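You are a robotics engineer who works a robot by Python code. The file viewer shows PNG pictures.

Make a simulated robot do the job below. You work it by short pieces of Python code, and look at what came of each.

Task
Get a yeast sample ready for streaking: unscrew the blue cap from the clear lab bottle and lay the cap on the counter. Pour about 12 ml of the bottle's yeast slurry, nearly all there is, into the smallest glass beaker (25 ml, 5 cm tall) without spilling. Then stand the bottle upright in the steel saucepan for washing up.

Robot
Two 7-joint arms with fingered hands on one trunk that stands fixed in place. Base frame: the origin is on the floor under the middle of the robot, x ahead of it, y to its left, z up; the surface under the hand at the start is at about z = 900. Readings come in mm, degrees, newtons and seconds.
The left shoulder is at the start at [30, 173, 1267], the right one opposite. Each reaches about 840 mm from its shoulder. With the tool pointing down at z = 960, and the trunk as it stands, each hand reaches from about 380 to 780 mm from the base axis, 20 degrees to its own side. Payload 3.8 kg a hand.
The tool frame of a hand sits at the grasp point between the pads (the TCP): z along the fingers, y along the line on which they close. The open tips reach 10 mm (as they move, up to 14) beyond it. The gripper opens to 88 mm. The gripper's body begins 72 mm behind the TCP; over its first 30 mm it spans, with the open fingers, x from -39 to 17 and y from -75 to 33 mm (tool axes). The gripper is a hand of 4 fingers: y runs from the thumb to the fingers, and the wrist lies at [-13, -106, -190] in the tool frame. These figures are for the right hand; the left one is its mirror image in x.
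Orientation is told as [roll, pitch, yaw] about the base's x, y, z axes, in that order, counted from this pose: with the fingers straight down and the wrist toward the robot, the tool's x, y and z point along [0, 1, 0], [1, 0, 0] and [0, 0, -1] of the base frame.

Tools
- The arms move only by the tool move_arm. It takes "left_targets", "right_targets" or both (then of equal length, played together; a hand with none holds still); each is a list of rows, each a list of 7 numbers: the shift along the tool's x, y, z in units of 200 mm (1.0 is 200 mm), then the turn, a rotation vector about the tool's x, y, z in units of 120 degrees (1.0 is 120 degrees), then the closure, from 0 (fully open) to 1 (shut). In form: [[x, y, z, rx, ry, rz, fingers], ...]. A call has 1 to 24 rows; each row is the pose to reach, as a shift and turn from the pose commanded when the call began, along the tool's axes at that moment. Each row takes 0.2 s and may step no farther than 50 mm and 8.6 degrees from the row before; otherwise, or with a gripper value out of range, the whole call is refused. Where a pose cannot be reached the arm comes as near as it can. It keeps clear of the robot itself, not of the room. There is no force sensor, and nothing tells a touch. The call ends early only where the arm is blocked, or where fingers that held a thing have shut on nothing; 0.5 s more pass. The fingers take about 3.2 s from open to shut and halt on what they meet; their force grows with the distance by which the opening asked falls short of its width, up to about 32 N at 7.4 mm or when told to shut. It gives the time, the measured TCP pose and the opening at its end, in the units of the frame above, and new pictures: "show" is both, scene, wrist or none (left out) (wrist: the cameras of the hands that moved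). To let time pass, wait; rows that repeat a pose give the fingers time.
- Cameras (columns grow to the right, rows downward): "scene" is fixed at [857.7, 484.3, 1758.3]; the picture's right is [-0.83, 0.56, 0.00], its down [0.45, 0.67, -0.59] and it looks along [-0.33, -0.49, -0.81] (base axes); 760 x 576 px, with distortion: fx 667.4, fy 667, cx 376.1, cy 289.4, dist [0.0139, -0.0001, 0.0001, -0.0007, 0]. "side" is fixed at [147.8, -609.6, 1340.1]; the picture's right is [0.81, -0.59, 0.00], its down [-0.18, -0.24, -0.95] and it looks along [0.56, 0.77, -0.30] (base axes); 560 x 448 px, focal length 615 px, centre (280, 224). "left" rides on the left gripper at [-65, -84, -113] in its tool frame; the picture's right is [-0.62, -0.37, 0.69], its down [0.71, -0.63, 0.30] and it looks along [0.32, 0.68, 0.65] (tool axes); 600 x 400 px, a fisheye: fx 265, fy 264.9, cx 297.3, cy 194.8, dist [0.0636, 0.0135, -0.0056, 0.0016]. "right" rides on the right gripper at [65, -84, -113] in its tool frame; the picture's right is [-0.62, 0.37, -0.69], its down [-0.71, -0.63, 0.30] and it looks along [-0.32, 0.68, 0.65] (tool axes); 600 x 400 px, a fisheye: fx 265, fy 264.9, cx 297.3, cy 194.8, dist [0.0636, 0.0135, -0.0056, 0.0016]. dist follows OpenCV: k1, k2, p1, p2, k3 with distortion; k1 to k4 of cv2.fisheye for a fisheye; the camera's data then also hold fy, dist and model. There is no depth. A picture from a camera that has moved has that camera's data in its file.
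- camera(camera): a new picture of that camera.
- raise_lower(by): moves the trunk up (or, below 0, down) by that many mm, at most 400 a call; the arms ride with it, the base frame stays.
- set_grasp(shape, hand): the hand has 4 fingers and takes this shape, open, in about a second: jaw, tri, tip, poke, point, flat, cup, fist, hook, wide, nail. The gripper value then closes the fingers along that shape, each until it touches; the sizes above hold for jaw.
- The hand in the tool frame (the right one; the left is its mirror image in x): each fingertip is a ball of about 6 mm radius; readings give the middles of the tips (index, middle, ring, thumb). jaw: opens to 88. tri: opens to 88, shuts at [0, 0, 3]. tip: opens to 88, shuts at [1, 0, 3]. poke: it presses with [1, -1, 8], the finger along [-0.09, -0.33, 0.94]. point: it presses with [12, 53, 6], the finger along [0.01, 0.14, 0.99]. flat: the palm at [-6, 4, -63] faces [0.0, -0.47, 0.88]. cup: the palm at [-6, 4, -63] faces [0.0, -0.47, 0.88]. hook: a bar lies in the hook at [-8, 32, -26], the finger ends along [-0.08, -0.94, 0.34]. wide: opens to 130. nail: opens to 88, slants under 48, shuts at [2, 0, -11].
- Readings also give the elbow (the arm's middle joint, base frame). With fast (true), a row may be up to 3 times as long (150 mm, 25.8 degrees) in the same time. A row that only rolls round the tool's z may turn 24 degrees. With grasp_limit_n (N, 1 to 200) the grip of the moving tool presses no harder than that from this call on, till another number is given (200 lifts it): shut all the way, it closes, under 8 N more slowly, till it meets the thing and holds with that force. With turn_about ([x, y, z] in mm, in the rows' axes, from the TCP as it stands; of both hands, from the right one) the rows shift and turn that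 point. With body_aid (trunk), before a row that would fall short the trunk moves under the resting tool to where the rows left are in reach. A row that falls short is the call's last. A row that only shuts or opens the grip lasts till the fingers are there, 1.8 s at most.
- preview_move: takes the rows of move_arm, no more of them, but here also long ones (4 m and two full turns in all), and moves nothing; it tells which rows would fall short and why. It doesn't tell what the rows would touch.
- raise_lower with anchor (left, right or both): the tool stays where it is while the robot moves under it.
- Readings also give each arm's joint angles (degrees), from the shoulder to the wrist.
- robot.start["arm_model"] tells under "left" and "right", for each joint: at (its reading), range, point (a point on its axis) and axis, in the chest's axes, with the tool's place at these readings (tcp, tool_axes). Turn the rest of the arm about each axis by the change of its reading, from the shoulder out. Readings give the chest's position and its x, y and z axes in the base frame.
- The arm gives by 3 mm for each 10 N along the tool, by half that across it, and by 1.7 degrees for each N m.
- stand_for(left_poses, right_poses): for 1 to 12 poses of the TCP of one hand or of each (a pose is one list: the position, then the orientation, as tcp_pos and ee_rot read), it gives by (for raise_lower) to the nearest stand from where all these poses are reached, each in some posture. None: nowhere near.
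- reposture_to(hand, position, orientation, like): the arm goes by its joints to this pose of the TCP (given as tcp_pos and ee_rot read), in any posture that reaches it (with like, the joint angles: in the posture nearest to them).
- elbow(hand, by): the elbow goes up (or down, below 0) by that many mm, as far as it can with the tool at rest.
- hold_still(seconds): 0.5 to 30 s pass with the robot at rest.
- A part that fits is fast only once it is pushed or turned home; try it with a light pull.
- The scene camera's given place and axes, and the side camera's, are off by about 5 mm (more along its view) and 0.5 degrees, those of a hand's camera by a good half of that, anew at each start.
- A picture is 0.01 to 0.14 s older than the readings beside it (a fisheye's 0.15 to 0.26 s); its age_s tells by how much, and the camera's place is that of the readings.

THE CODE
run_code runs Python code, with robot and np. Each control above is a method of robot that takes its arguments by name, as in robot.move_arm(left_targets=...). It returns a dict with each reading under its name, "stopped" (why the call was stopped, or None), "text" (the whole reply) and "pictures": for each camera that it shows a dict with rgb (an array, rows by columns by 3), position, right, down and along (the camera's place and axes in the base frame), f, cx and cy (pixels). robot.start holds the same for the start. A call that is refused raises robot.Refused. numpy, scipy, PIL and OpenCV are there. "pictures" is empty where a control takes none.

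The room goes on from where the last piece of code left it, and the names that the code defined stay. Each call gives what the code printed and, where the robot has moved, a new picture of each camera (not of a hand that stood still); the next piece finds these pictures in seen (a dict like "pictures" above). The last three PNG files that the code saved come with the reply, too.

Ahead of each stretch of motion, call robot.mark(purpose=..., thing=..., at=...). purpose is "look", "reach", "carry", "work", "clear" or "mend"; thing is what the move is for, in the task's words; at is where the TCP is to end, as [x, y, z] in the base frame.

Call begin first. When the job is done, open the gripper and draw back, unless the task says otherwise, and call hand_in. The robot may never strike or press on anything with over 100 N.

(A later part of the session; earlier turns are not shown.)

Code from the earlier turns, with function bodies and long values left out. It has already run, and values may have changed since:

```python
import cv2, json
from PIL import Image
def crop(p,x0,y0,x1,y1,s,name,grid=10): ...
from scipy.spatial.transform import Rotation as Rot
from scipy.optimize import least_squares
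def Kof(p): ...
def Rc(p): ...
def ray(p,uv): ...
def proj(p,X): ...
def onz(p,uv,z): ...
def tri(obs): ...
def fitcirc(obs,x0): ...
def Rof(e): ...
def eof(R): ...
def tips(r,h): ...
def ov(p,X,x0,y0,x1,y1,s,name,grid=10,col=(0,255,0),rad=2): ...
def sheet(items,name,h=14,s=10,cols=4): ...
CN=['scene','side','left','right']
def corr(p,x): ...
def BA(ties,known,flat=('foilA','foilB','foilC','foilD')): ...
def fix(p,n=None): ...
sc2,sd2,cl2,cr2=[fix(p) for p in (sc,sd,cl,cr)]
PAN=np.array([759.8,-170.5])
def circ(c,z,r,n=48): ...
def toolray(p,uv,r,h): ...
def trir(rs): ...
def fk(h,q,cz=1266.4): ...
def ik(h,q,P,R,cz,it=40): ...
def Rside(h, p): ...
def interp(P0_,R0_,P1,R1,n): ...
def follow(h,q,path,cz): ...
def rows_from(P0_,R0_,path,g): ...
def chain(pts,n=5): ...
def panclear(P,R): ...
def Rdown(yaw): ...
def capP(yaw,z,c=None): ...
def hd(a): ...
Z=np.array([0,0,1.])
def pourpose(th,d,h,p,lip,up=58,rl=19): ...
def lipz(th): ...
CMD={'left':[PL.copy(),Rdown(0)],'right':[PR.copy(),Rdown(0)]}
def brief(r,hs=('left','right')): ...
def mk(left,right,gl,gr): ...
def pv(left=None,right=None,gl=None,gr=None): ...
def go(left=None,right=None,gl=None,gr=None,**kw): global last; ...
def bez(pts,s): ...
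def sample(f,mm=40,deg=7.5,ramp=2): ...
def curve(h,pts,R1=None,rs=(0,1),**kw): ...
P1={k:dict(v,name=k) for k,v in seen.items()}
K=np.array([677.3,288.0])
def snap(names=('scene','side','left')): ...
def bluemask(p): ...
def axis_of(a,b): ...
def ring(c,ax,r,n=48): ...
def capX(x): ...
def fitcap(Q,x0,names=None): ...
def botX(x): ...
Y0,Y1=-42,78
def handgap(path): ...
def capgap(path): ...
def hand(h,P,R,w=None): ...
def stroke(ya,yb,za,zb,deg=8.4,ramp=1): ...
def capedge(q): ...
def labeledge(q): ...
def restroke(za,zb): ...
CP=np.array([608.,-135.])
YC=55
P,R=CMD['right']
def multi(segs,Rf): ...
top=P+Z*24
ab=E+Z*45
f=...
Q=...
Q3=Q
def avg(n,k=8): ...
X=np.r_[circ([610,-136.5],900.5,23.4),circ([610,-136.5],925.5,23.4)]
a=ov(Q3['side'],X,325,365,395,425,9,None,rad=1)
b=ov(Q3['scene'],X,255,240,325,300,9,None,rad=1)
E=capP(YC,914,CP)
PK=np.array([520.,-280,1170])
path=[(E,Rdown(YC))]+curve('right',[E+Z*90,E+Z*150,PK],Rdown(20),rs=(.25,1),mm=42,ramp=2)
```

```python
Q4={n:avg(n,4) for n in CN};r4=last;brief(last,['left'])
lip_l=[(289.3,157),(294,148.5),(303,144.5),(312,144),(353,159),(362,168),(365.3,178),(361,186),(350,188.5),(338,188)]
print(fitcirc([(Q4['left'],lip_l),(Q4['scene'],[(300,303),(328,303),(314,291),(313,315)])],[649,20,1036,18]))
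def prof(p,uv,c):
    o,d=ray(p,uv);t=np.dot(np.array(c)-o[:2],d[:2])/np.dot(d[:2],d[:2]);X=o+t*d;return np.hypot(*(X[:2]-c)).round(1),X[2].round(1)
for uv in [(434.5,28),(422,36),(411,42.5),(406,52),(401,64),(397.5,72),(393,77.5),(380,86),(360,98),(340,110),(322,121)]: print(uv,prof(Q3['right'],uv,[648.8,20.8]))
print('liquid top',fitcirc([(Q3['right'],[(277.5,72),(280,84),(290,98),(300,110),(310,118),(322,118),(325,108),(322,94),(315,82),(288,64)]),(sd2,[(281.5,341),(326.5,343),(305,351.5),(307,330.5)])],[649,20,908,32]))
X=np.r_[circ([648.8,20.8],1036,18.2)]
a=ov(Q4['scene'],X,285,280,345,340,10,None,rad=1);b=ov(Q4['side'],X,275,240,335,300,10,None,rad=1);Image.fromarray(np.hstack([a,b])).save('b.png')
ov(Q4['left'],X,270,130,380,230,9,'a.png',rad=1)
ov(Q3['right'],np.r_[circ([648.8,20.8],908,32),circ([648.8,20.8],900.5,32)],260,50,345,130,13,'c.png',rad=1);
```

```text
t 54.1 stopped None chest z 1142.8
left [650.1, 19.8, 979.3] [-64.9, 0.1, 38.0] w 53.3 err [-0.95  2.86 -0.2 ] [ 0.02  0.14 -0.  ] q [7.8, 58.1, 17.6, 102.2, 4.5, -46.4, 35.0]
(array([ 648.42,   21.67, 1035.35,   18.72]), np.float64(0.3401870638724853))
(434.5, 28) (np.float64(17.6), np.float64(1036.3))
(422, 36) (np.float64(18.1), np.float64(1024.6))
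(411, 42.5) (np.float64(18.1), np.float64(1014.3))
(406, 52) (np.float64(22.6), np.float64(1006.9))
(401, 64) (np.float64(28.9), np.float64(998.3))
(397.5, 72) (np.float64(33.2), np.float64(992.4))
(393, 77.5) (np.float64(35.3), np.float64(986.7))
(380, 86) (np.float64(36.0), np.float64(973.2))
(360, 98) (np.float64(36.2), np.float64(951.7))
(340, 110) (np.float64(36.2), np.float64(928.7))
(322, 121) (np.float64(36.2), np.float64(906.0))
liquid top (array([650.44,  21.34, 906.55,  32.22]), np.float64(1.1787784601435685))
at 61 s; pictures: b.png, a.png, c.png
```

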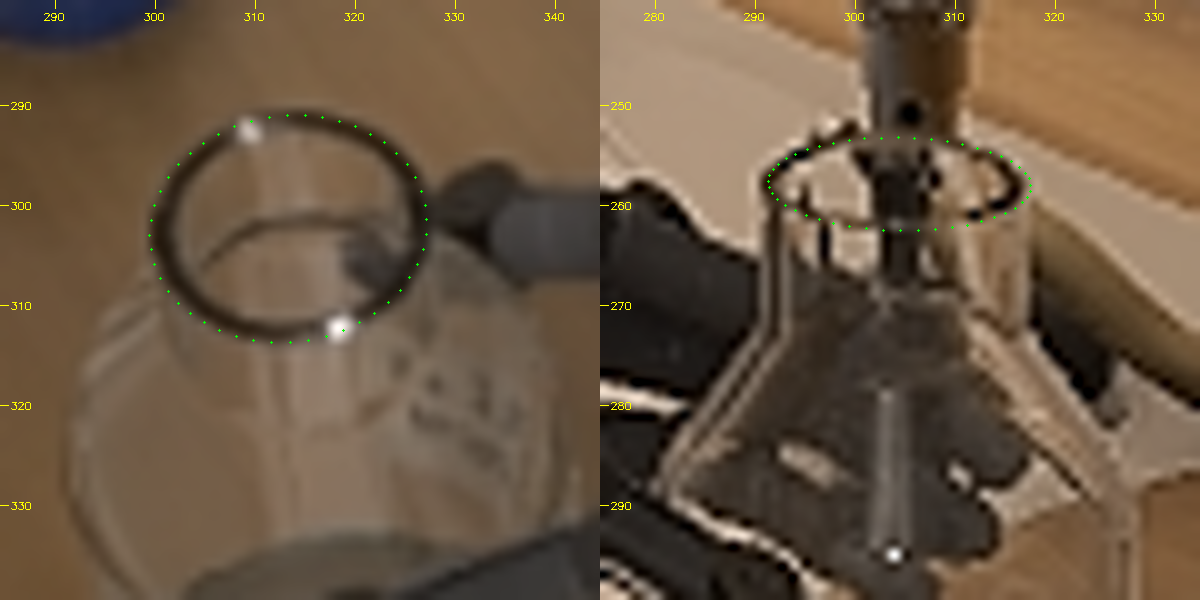

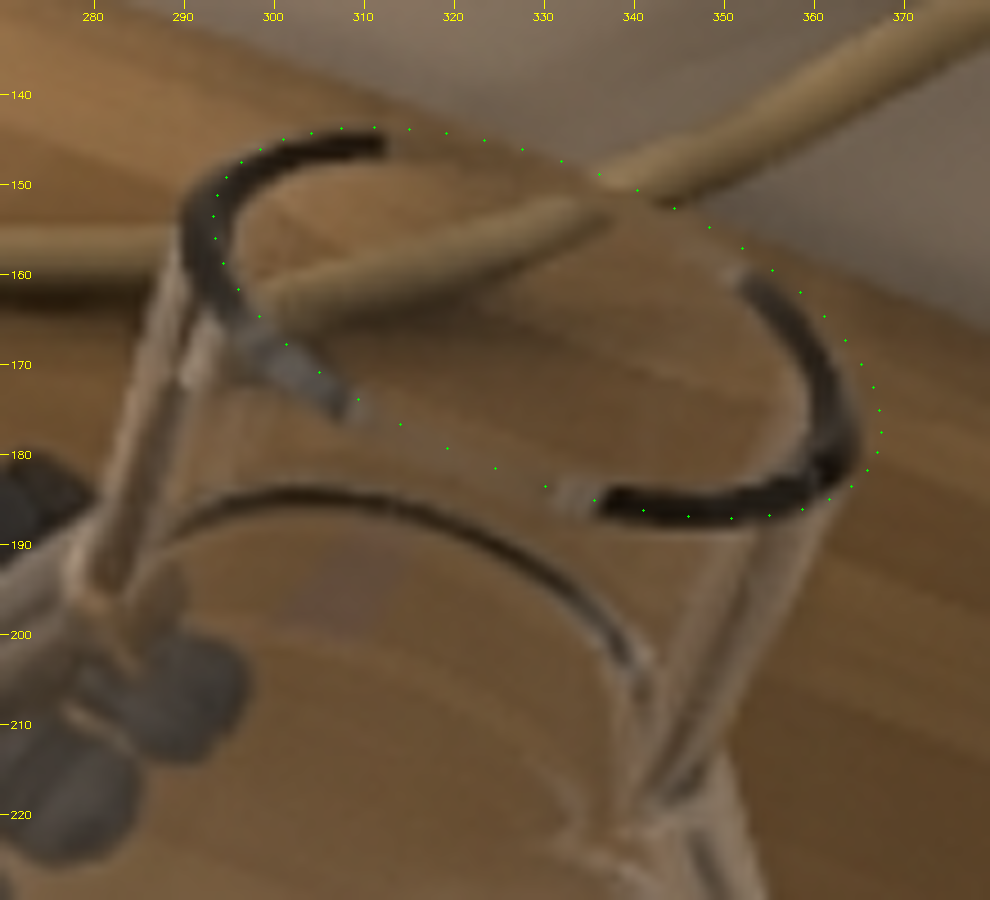

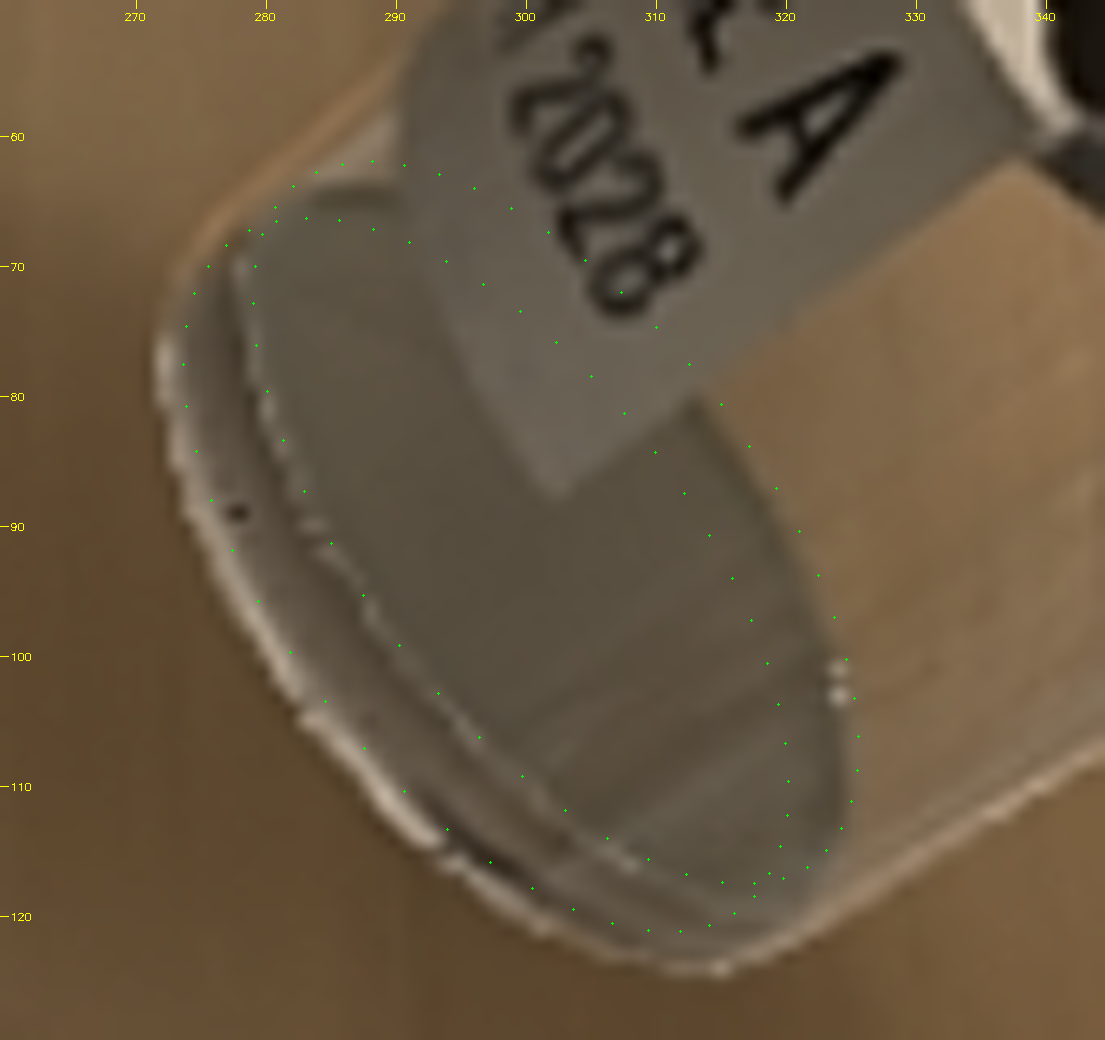

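```python
pz=[0,3,86,92,98,113.5,135.3];pro=[32,34.8,34.8,32.5,28.5,18.3,18.3]
g=np.arange(-33,33,.5)+.25;zz=np.arange(2.5,135,.5)+.25
U,ZZ=np.meshgrid(g,zz);ri=np.interp(ZZ,pz,pro)-2.6;Wd=2*np.sqrt(np.maximum(ri**2-U**2,0))*.25/1000
for th in range(84,128,3):
    t=np.radians(th);H=ZZ*np.cos(t)-U*np.sin(t);hl=135.3*np.cos(t)-15.7*np.sin(t);hw=max(hl,113.5*np.cos(t)-15.7*np.sin(t))
    print(th,Wd[H<hl].sum().round(1),Wd[(H<hw)&(ZZ<113.5)].sum().round(1))
CMD['left'][0]=np.array([650.3,18.8,979.4])
Pm=np.array(r4['left_tcp_pos']);Rm=Rof(r4['left_ee_rot'])
Mt=Rm.T@(np.array([648.5,21.7,1035.4])-Pm);At=Rm.T@axis_of(-0.3,0.6);print(Mt,At)
def upright(h):
    R=Rside(h,25);a=R@At;v=np.cross(a,Z);return Rot.from_rotvec(v).as_matrix()@R
def pourpose(th,lip,d=-90,h=-62):
    Qr=Rot.from_rotvec(np.cross(Z,hd(d))*np.radians(th)).as_matrix();R=Qr@upright(h)
    return np.array(lip)-Qr@hd(d)*17-R@Mt,R
def bottle(P,R,n=24,zs=None):
    M=P+R@Mt;a=R@At
    return np.vstack([ring(M-(135.3-z)*a,a,np.interp(z,pz,pro),n) for z in (zs or [0,3,15,30,45,60,75,86,92,98,105,113.5,120,127,135.3])])
def cyl(X,c,r,z): return np.hypot(np.maximum(np.hypot(*(X[:,:2]-c).T)-r,0),np.maximum(X[:,2]-z,0))
def clear(path):
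    o=[]
    for P,R in path:
        Xh,rh=hand('left',P,R);Xb=bottle(P,R);X=np.r_[Xh,Xb];r=np.r_[rh,np.zeros(len(Xb))]
        o.append([np.degrees(np.arccos((R@At)[2]))]+[(cyl(X,*c)-r).min() for c in [(K,20.5,951),([745,341],47,920),([817,230],12,1130),(PAN,72,973),([610,-137],24,926)]]+[(X[:,2]-r).min()-901])
    print('tilt beaker dish flame pan cap counter');print(np.array(o).round())
def lipz(th): return np.interp(th,[40,60,70,80,90,100,110,140],[1035,1000,984,970,963,960,958.5,958])
LIP=K+[0,4]
Pe,Re=pourpose(60,np.r_[LIP,lipz(60)]);P,R=CMD['left'];print(Pe)
path=curve('left',[P+Z*110,[655,150,1075],[668,290,1050],Pe],Re,rs=(.3,1),mm=32,deg=6,ramp=3);clear(path);pv(left=path)
clear([pourpose(t,np.r_[LIP,lipz(t)]) for t in range(60,136,10)])
```

```text
84 115.4 115.2
87 88.1 88.1
90 63.7 63.7
93 39.6 45.4
96 20.4 30.3
99 8.3 18.3
102 3.0 11.4
105 0.7 7.4
108 0.0 4.8
111 0.0 3.0
114 0.0 1.7
117 0.0 0.8
120 0.0 0.3
123 0.0 0.0
126 0.0 0.0
[-49.75  -0.19 -26.05] [-0.9   0.   -0.43]
[678.36 348.35 985.34]
tilt beaker dish flame pan cap counter
[[  1. 181. 230. 198. 113. 103.   6.]
 [  1. 182. 232. 196. 115. 105.  22.]
 [  1. 181. 232. 190. 123. 116.  43.]
 [  1. 171. 223. 175. 142. 142.  64.]
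 [  0. 155. 203. 158. 167. 172.  76.]
 [  6. 127. 178. 142. 196. 203.  78.]
 [ 12.  98. 152. 128. 226. 236.  77.]
 [ 17.  70. 126. 117. 253. 270.  75.]
 [ 23.  49. 102. 108. 278. 298.  71.]
 [ 29.  33.  81. 102. 303. 323.  66.]
 [ 34.  10.  60. 103. 328. 347.  59.]
 [ 40.   2.  43. 108. 345. 369.  52.]
 [ 46.  13.  31. 115. 362. 377.  44.]
 [ 51.  21.  22. 122. 377. 380.  34.]
 [ 56.  21.  23. 125. 388. 382.  26.]
 [ 59.  19.  23. 127. 395. 382.  20.]
 [ 60.  19.  22. 128. 395. 382.  17.]]
every row is in reach
tilt beaker dish flame pan cap counter
[[ 60.  19.  22. 128. 395. 382.  17.]
 [ 70.  17.  24. 127. 381. 364.  21.]
 [ 80.  14.  26. 126. 368. 348.  29.]
 [ 90.  11.  29. 124. 359. 336.  44.]
 [100.   8.  34. 123. 352. 327.  50.]
 [110.   6.  42. 118. 348. 320.  56.]
 [120.   6.  49. 112. 345. 313.  43.]
 [130.   6.  49. 107. 330. 294.  30.]]
at 63 s; pictures: scene, side
```

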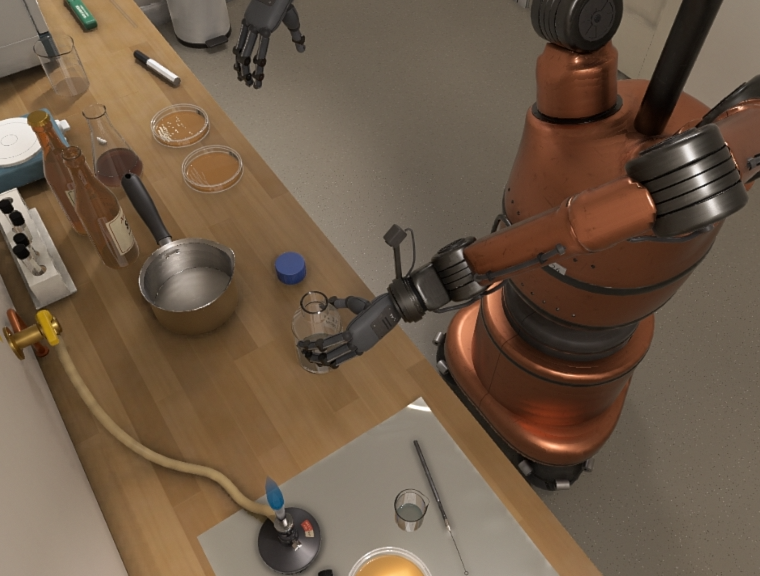

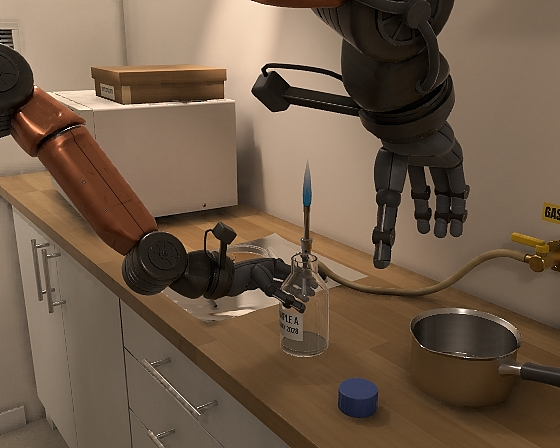

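```python
Pe,Re=pourpose(62,np.r_[LIP,1004])
path=curve('left',[P+Z*110,[652,180,1085],[668,345,1080],Pe],Re,rs=(.27,.97),mm=32,deg=6,ramp=3);clear(path)
if len(path)<=24 and min(cyl(bottle(*p),K,20.5,951).min() for p in path)>15 and pv(left=path):
    robot.mark(purpose='carry',thing='clear lab bottle',at=Pe.tolist())
    r=go(left=path);print(r['left_fingertips'])
def meas(r=None):
    r=r or last;return np.array(r['left_tcp_pos']),Rof(r['left_ee_rot'])
def look(k=3,box=(215,60,455,360)):
    Q={n:avg(n,k) for n in ('scene','side','left')}
    X=np.r_[bottle(*meas(),zs=[3,86,135.3]),circ(K,950.5,19.5,24),circ(K,901.5,17,24)]
    ov(Q['left'],X,*box,4,'a.png',rad=1,grid=20)
    a=ov(Q['scene'],X,370,440,520,576,6,None,rad=1);b=ov(Q['side'],X,160,165,270,301,6,None,rad=1);Image.fromarray(np.hstack([a,b])).save('b.png')
    return Q
Q5=look();r5=last
```

```text
tilt beaker dish flame pan cap counter
[[  1. 181. 230. 198. 113. 103.   6.]
 [  1. 182. 232. 196. 115. 105.  21.]
 [  1. 180. 231. 189. 124. 116.  42.]
 [  1. 170. 222. 175. 142. 142.  63.]
 [  0. 156. 205. 159. 166. 171.  76.]
 [  5. 128. 180. 144. 197. 204.  82.]
 [ 11. 100. 155. 129. 230. 239.  85.]
 [ 17.  76. 131. 118. 261. 276.  87.]
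 [ 22.  61. 112. 110. 288. 308.  86.]
 [ 28.  47.  94. 106. 314. 335.  85.]
 [ 33.  32.  79. 107. 340. 360.  82.]
 [ 39.  27.  66. 114. 360. 384.  77.]
 [ 44.  33.  57. 120. 375. 397.  70.]
 [ 50.  43.  49. 125. 386. 398.  62.]
 [ 56.  43.  43. 128. 394. 394.  51.]
 [ 60.  36.  40. 128. 397. 388.  41.]
 [ 62.  28.  34. 128. 395. 383.  33.]
 [ 62.  23.  28. 128. 394. 381.  25.]]
every row is in reach
t 70.2 stopped None chest z 1142.8
left [677.5, 349.7, 992.6] [-5.2, -24.5, 14.1] w 53.3 err [-0.86  0.88  1.28] [0.07 0.02 0.15] q [11.1, 45.0, -11.5, 87.1, -11.5, -18.8, 2.0]
[[-3.6, 37.2, 3.0], [9.4, 37.8, 3.2], [22.5, 36.2, 0.3], [-0.1, -35.9, 2.1]]
at 73 s; pictures: scene, left, side, a.png, b.png
```

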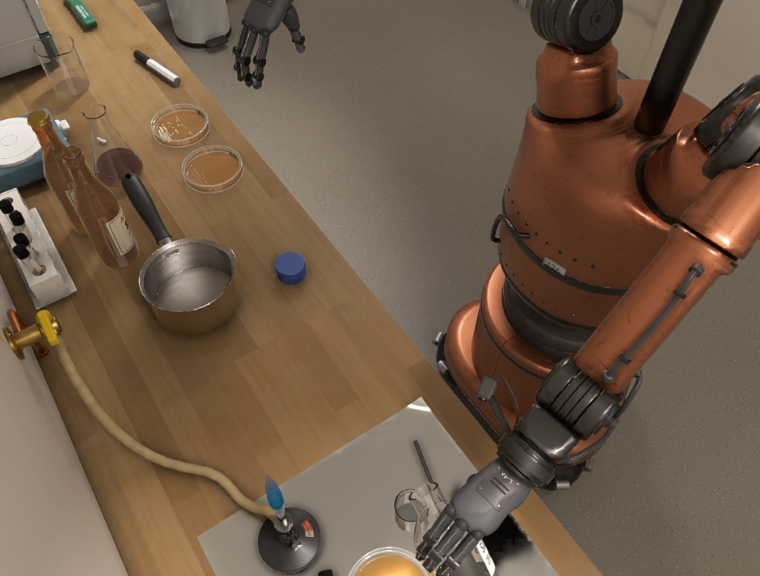

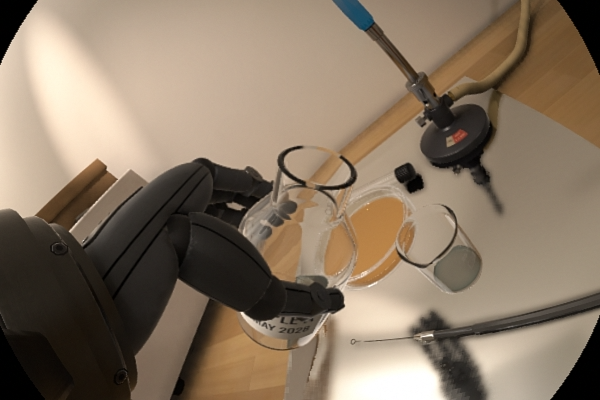

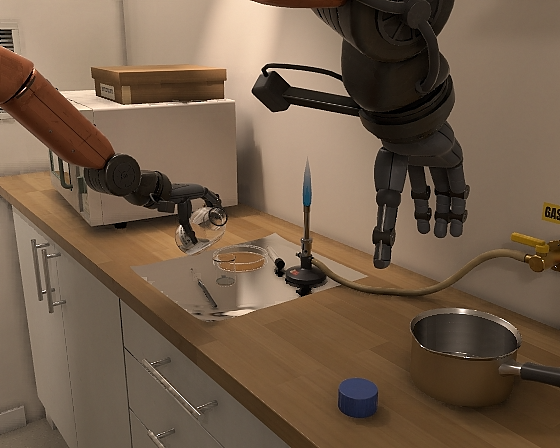

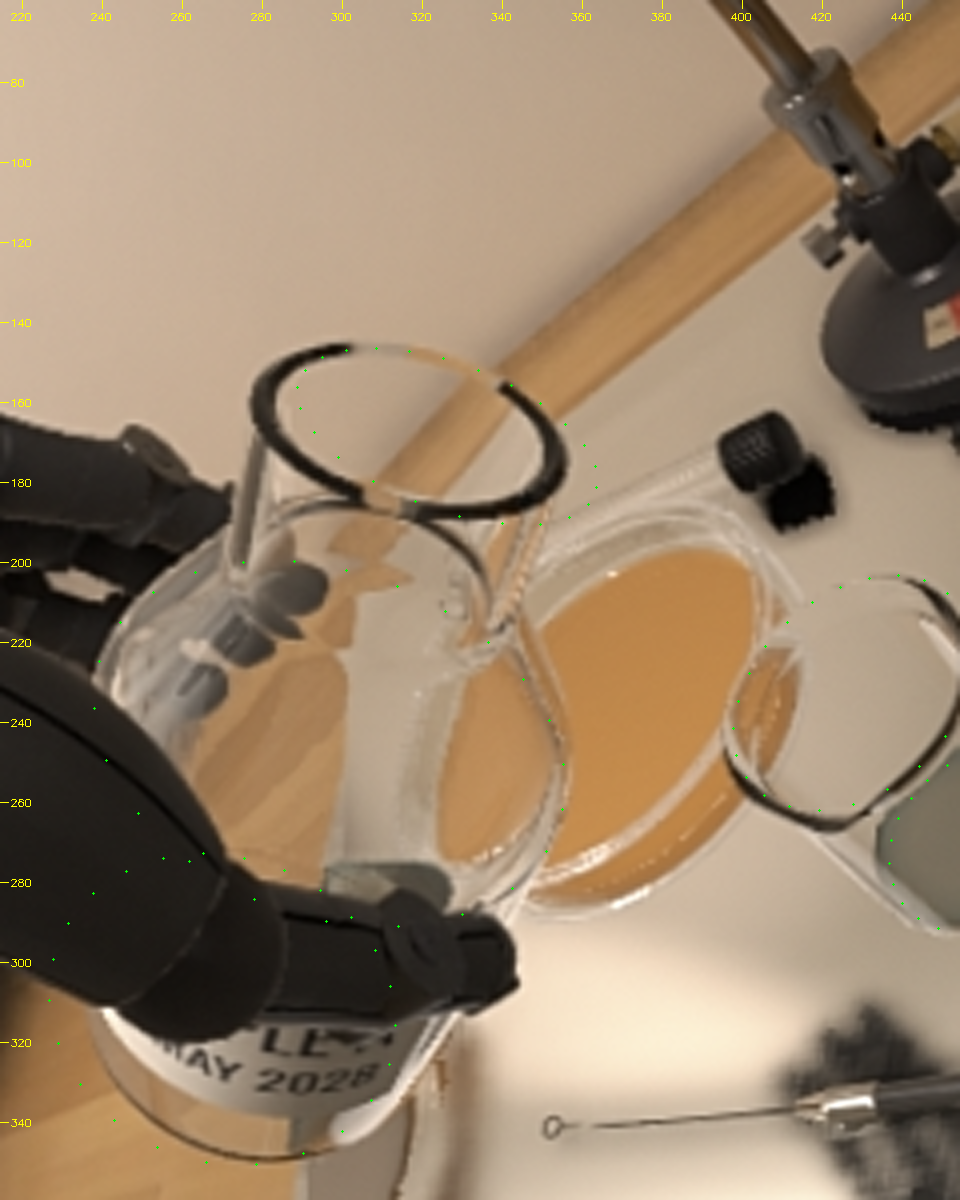

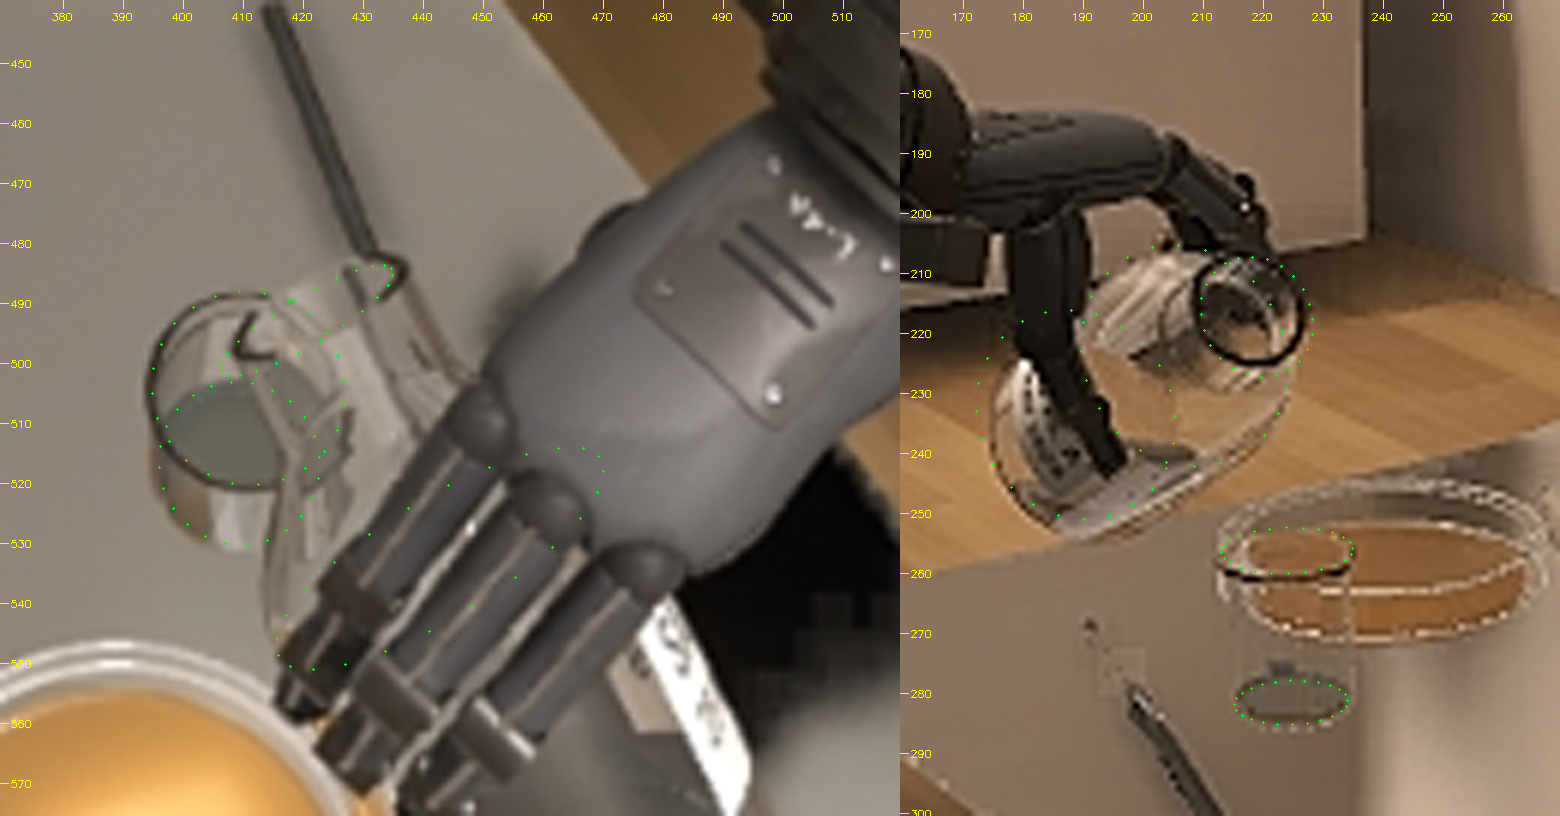

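```python
def hullres(uv,pts):
    hull=uv[cv2.convexHull(uv.astype(np.float32),returnPoints=False).ravel()]
    e=np.roll(hull,-1,0)-hull;nn=np.c_[e[:,1],-e[:,0]];nn/=np.linalg.norm(nn,axis=1)[:,None]
    return ((np.array(pts,float)[:,None]-hull)*nn).sum(2).max(1)
def fitbottle(Q,r,mouth,body):
    P,R=meas(r)
    def un(x): a=At+x[3]*np.array([0,1,0])+x[4]*np.cross(At,[0,1,0]);return Mt+x[:3],a/np.linalg.norm(a)
    def res(x):
        m,a=un(x);M=P+R@m;A=R@a;o=list(x[:3]/6)
        for n,pts in mouth.items(): o+=list(hullres(proj(Q[n],ring(M,A,18.5,72)),pts))
        for n,pts in body.items(): o+=list(hullres(proj(Q[n],np.vstack([ring(M-(135.3-z)*A,A,np.interp(z,pz,pro),72) for z in (0,3,45,86,92)])),pts))
        return np.array(o)
    s=least_squares(res,np.zeros(5));m,a=un(s.x)
    print('Mt',m,'At',a,'rms',s.fun.std(),'change deg',np.degrees(np.arccos(min(1,a@At))),'axis at grip',m-56*a,'world axis',R@a,'tilt',np.degrees(np.arccos((R@a)[2])))
    return m,a
m0,a0=fitbottle(Q4,r4,{'left':lip_l,'scene':[(299.5,302.5),(327,301.5),(314,290.6),(312,313.5)]},{'left':[(228.5,313),(233,328),(246,342),(272,350),(295,345),(358,250),(354,270),(241,226)]})
m5,a5=fitbottle(Q5,r5,{'left':[(277,161),(283,150.5),(295,145.3),(303,145),(341,155),(352,164),(356.3,173),(353,183),(343,188),(330,189.3),(316,188.5),(300,184.5),(287,177),(279.5,168)],'side':[(208.3,216),(227.4,217),(219,225.6),(217,207)],'scene':[(437.5,484),(408.3,498.5)]},
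 {'left':[(237,312),(243,328),(255,341),(270,348),(283,350),(295,347.5),(357,250),(352,272)],'side':[(174.3,237),(178,247.5),(188,254.5),(205,248)]})
print('beaker',fitcirc([(Q5['left'],[(440,203.3),(449,207.5),(395.5,243),(398,255),(405,262),(440,258),(450,249)]),(sc2,[(393.8,504),(398,494),(410,488.3),(400,517.5),(410,521.7),(420,518.5)]),(fix(P1['left']),[(129,158),(123,165.5),(110,170.7),(112,150)])],[677,288,950,19.5]))
q=avg('left',2)
Image.fromarray(np.hstack([crop(x,230,135,370,360,5,None) for x in (Q5['left'],q)])).save('a.png');crop(q,380,190,500,305,8,'b.png');
```

```text
Mt [-49.74  -0.63 -26.21] At [-0.9   0.   -0.43] rms 0.606163557828714 change deg 0.21005251626157162 axis at grip [ 0.78 -0.73 -2.05] world axis [-0.    0.01  1.  ] tilt 0.501593715817301
Mt [-47.78   0.3  -30.9 ] At [-0.85  0.02 -0.52] rms 0.5710892975626299 change deg 5.67214376408821 axis at grip [ 0.03 -0.6  -1.75] world axis [-0.03 -0.84  0.55] tilt 56.72942382298147
beaker (array([677.06, 288.81, 950.  ,  20.67]), np.float64(0.6898993180432602))
at 76 s; pictures: a.png, b.png
```

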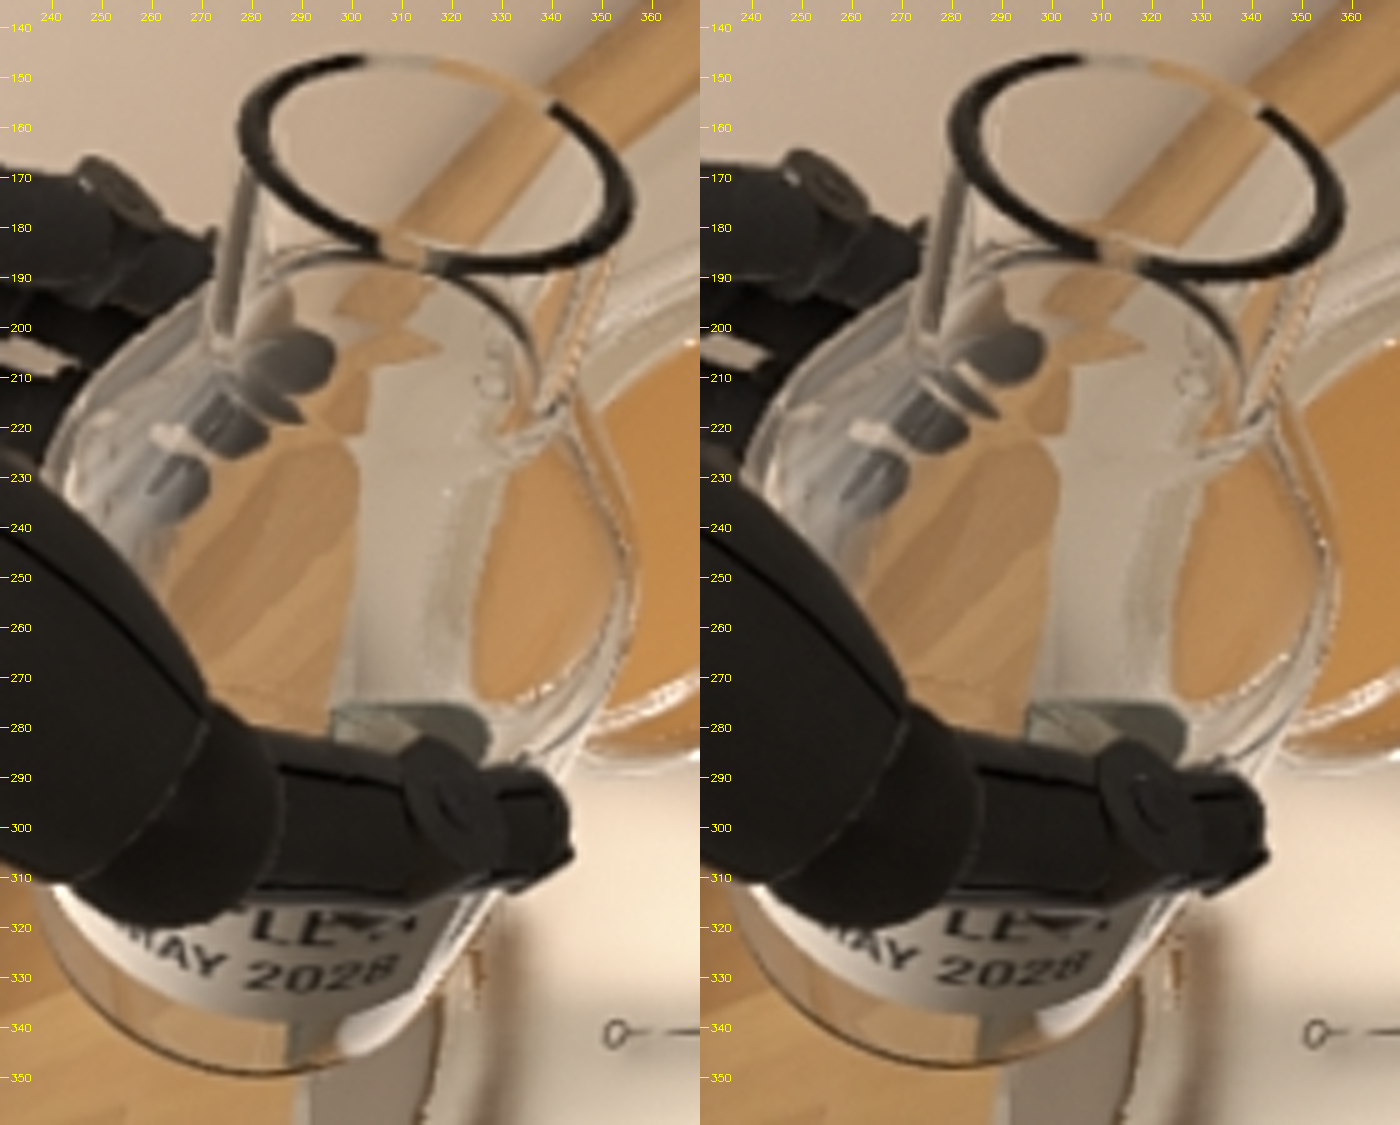

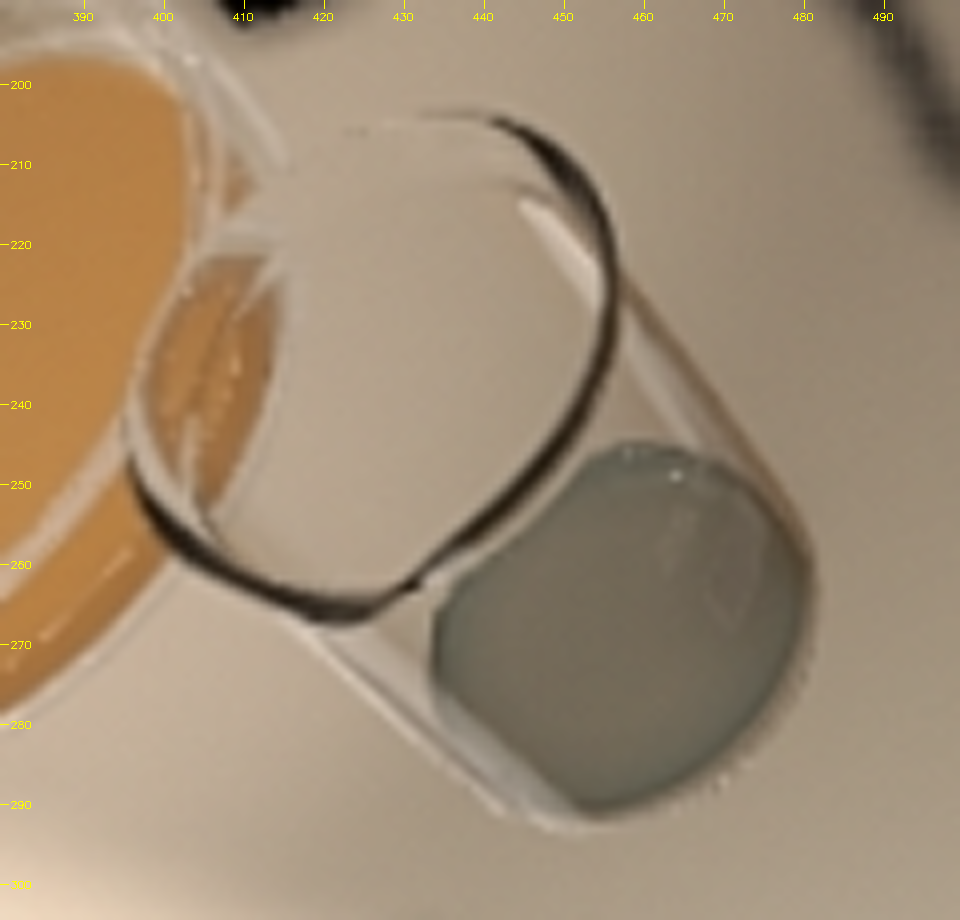

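```python
def mouthpos(p):
    g=p['rgb'].astype(float).mean(2)
    def cen(v,x0):
        w=np.maximum(0,np.percentile(v,70)*.6-v);return x0+(w*np.arange(len(v))).sum()/max(w.sum(),1e-9)
    return round(cen(g[158:164,262:305].mean(0),262),2),round(cen(g[171:177,335:375].mean(0),335),2)
print(mouthpos(Q5['left']),mouthpos(q),mouthpos(seen['left']) if 'left' in seen else None)
for i in range(10):
    rr=robot.camera(camera='left');print(rr.get('t'),mouthpos(rr['pictures']['left']))
print(rr['text'])
```

```text
(np.float64(280.4), np.float64(353.1)) (np.float64(282.51), np.float64(355.13)) (np.float64(280.41), np.float64(353.11))
None (np.float64(280.54), np.float64(353.74))
None (np.float64(280.55), np.float64(353.74))
None (np.float64(280.54), np.float64(353.74))
None (np.float64(280.55), np.float64(353.86))
None (np.float64(280.56), np.float64(353.82))
None (np.float64(280.56), np.float64(353.81))
None (np.float64(280.56), np.float64(353.81))
None (np.float64(280.56), np.float64(353.82))
None (np.float64(280.55), np.float64(353.83))
None (np.float64(280.55), np.float64(353.81))
taken
at 80 s; pictures: none, as the robot has not moved
```

```python
Mt,At=m5,a5;K=np.array([677.2,288.5]);LIP=K+[0,4]
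def tilt(t0,t1,z0,z1,deg=4,ramp=1,l0=None):
    P,R=CMD['left'];Pa,Ra=pourpose(t0,np.r_[LIP,z0]);dP=P-Pa;dR=Rot.from_matrix(R@Ra.T).as_rotvec()
    def f(s):
        p,r=pourpose(t0+(t1-t0)*s,np.r_[LIP,z0+(z1-z0)*s]);return p+dP*(1-s),Rot.from_rotvec(dR*(1-s)).as_matrix()@r
    return sample(f,mm=20,deg=deg,ramp=ramp)
def state(P=None,R=None):
    if P is None:P,R=meas()
    a=R@At;dn=-Z+a*a[2];dn/=np.linalg.norm(dn);return np.degrees(np.arccos(a[2])),P+R@Mt+17*dn
th,lp=state(*CMD['left']);print(th,lp)
path=tilt(th,82,lp[2],970);clear(path)
if pv(left=path):
    robot.mark(purpose='work',thing='yeast slurry into the smallest glass beaker',at=pourpose(112,np.r_[LIP,959])[0].tolist())
    r=go(left=path);print(state())
    Q6=look(1,(225,110,475,360));r6=last;print(mouthpos(Q6['left']))
```

```text
56.65600902800948 [ 674.91  292.62 1009.24]
tilt beaker dish flame pan cap counter
[[ 58.  22.  24. 130. 391. 377.  21.]
 [ 62.  22.  25. 129. 385. 371.  22.]
 [ 66.  21.  27. 129. 379. 364.  24.]
 [ 69.  21.  28. 128. 374. 357.  25.]
 [ 73.  19.  29. 127. 369. 351.  27.]
 [ 77.  18.  29. 127. 364. 345.  29.]
 [ 80.  16.  28. 126. 360. 340.  32.]
 [ 82.  15.  28. 126. 358. 337.  33.]]
every row is in reach
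t 84.4 stopped None chest z 1142.8
left [680.1, 350.0, 979.5] [22.7, -27.7, 3.3] w 53.2 err [ 1.64 -1.04  1.64] [-0.08  0.09  0.06] q [-11.5, 56.0, -38.8, 89.8, 12.6, -30.0, -17.3]
(np.float64(81.90983119338219), array([678.92, 291.45, 971.72]))
(np.float64(279.71), np.float64(353.21))
at 86 s; pictures: scene, left, side, a.png, b.png
```

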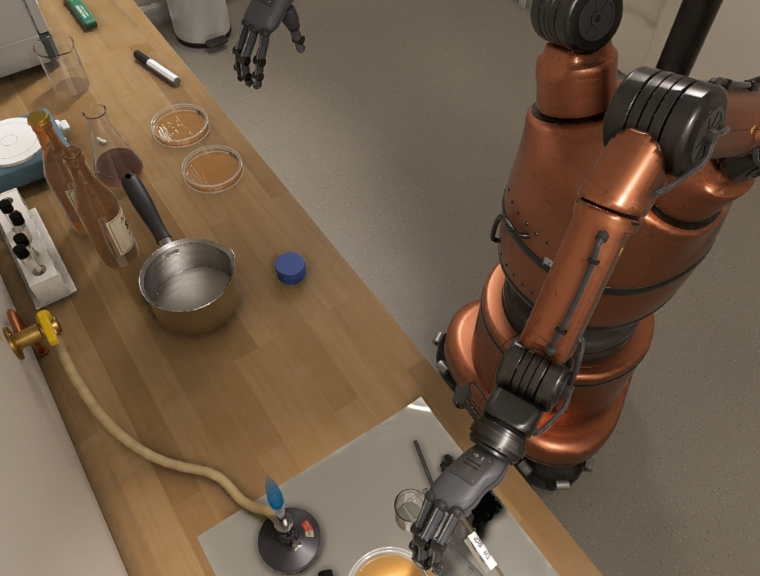

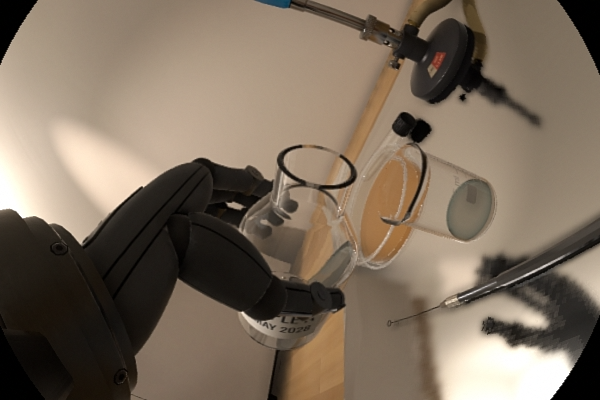

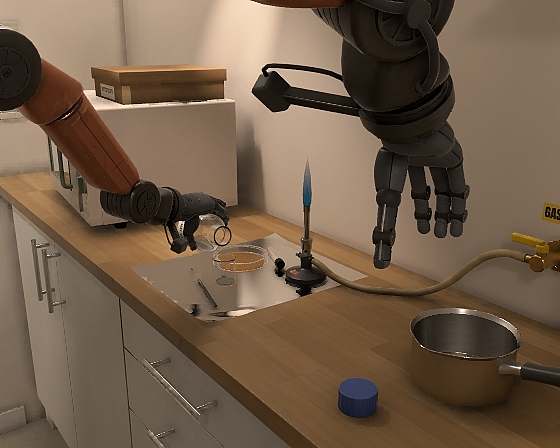

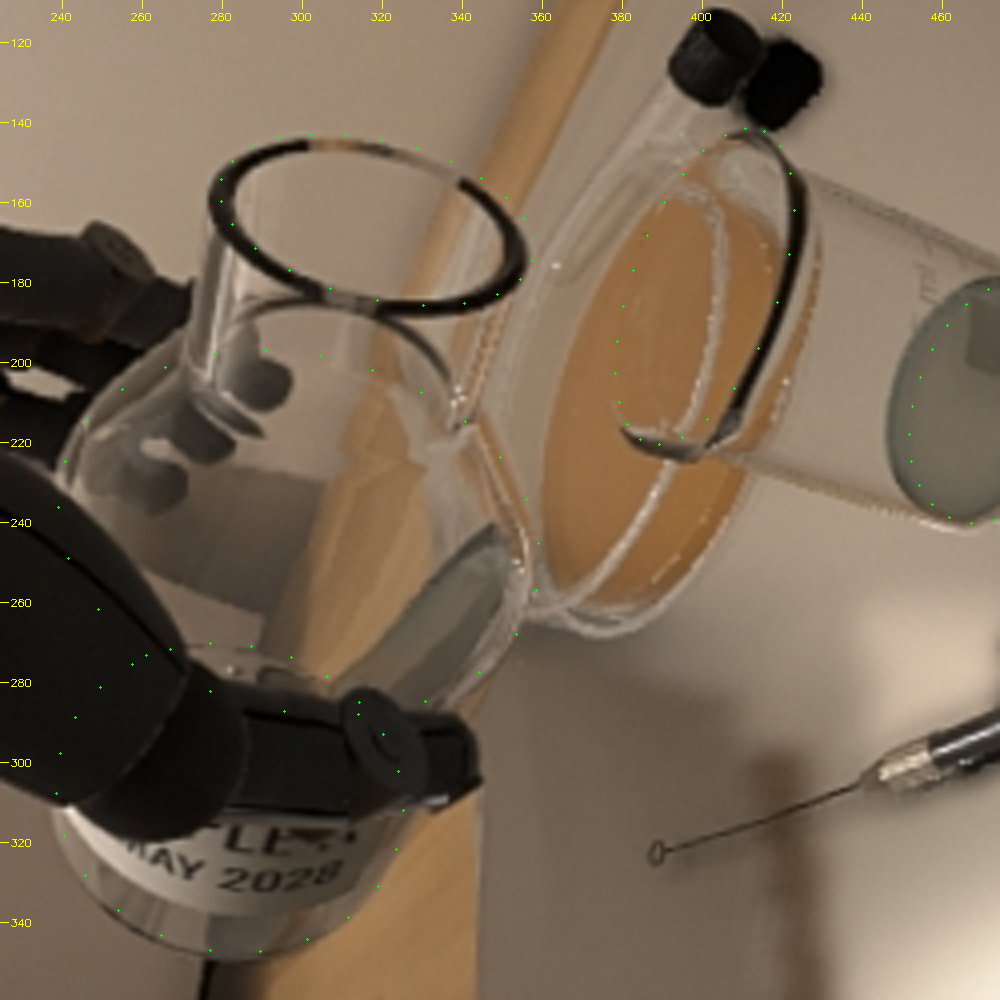

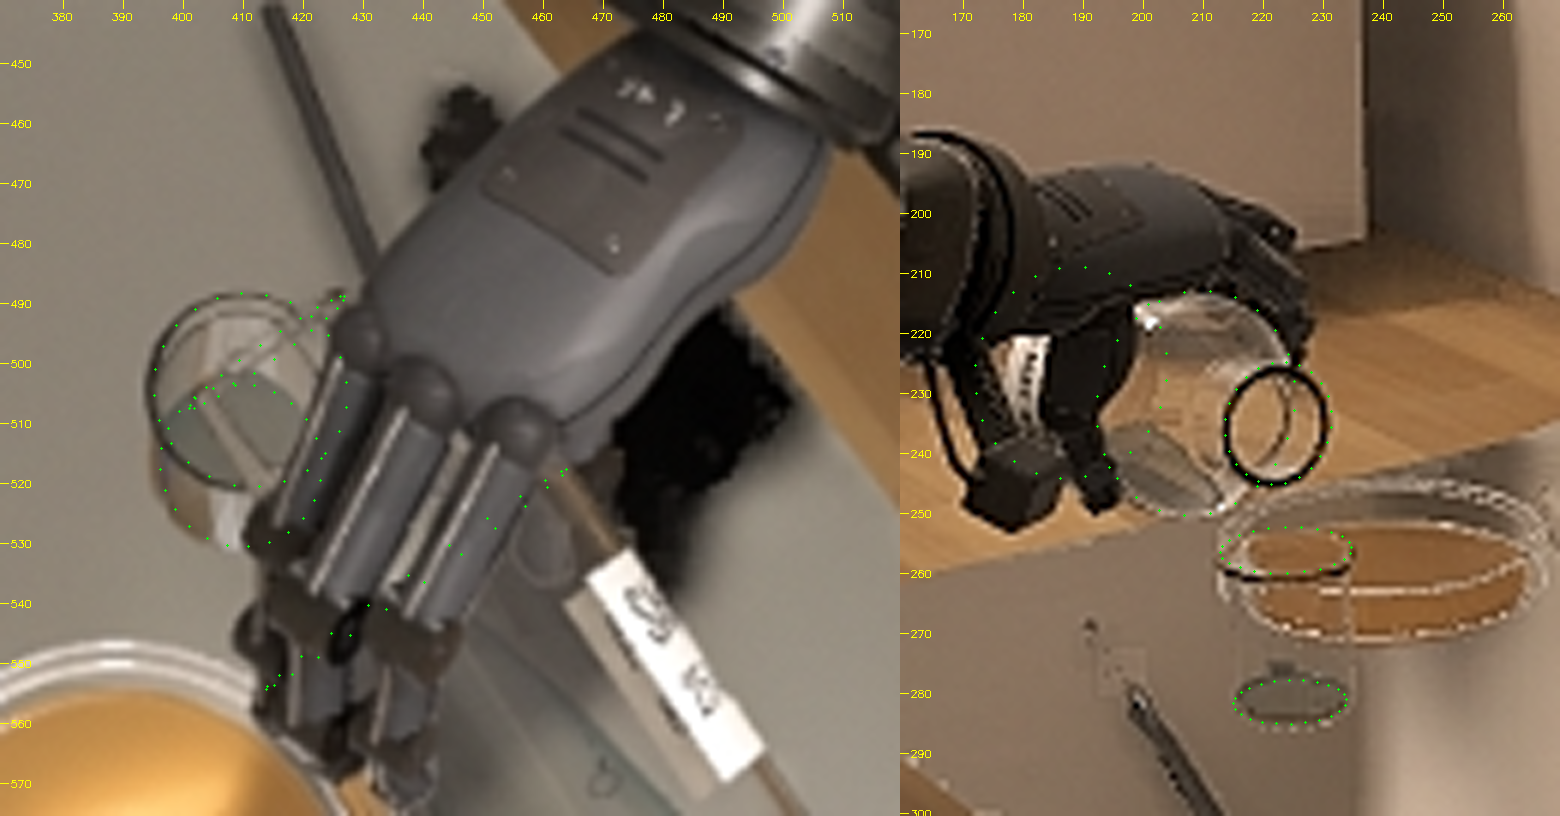

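```python
def rect(p,s=10,w=32,z0=888,z1=985,rings=()):
    v=np.r_[K-p['position'][:2],0];v/=np.linalg.norm(v);u=np.cross(v,Z)
    a,z=np.meshgrid(np.arange(-w,w,1/s),np.arange(z1,z0,-1/s))
    X=np.r_[K,0]+a[...,None]*u+z[...,None]*Z;uv=proj(p,X).reshape(*a.shape,2).astype(np.float32)
    c=cv2.remap(p['rgb'],uv[...,0],uv[...,1],cv2.INTER_CUBIC)
    for zz_ in range(890,z1,5):
        Y=int((z1-zz_)*s);cv2.line(c,(0,Y),(10,Y),(255,255,0),1);cv2.putText(c,str(zz_),(12,Y+4),0,.4,(255,255,0),1)
    for aa in range(-w//5*5+5,w,5):
        Xp=int((aa+w)*s);cv2.line(c,(Xp,0),(Xp,8),(255,255,0),1);cv2.putText(c,str(aa),(Xp-10,20),0,.35,(255,255,0),1)
    o=np.array(p['position'])
    for zr,rr_ in rings:
        for Xr in circ(K,zr,rr_,36):
            d=Xr-o;Y=o+d*((np.r_[K,0]-o)@v)/(d@v);cv2.circle(c,(int(((Y-np.r_[K,0])@u+w)*s),int((z1-Y[2])*s)),1,(0,255,0),-1)
    return c
Q6['left']=avg('left',4)
Image.fromarray(np.hstack([rect(Q6['left']),rect(Q6['left'],rings=[(905,16),(901,16),(950,20.5)])])).save('a.png');print(Q6['left']['position'])
```

```text
[ 573.21  236.4  1006.6 ]
at 89 s; pictures: a.png
```

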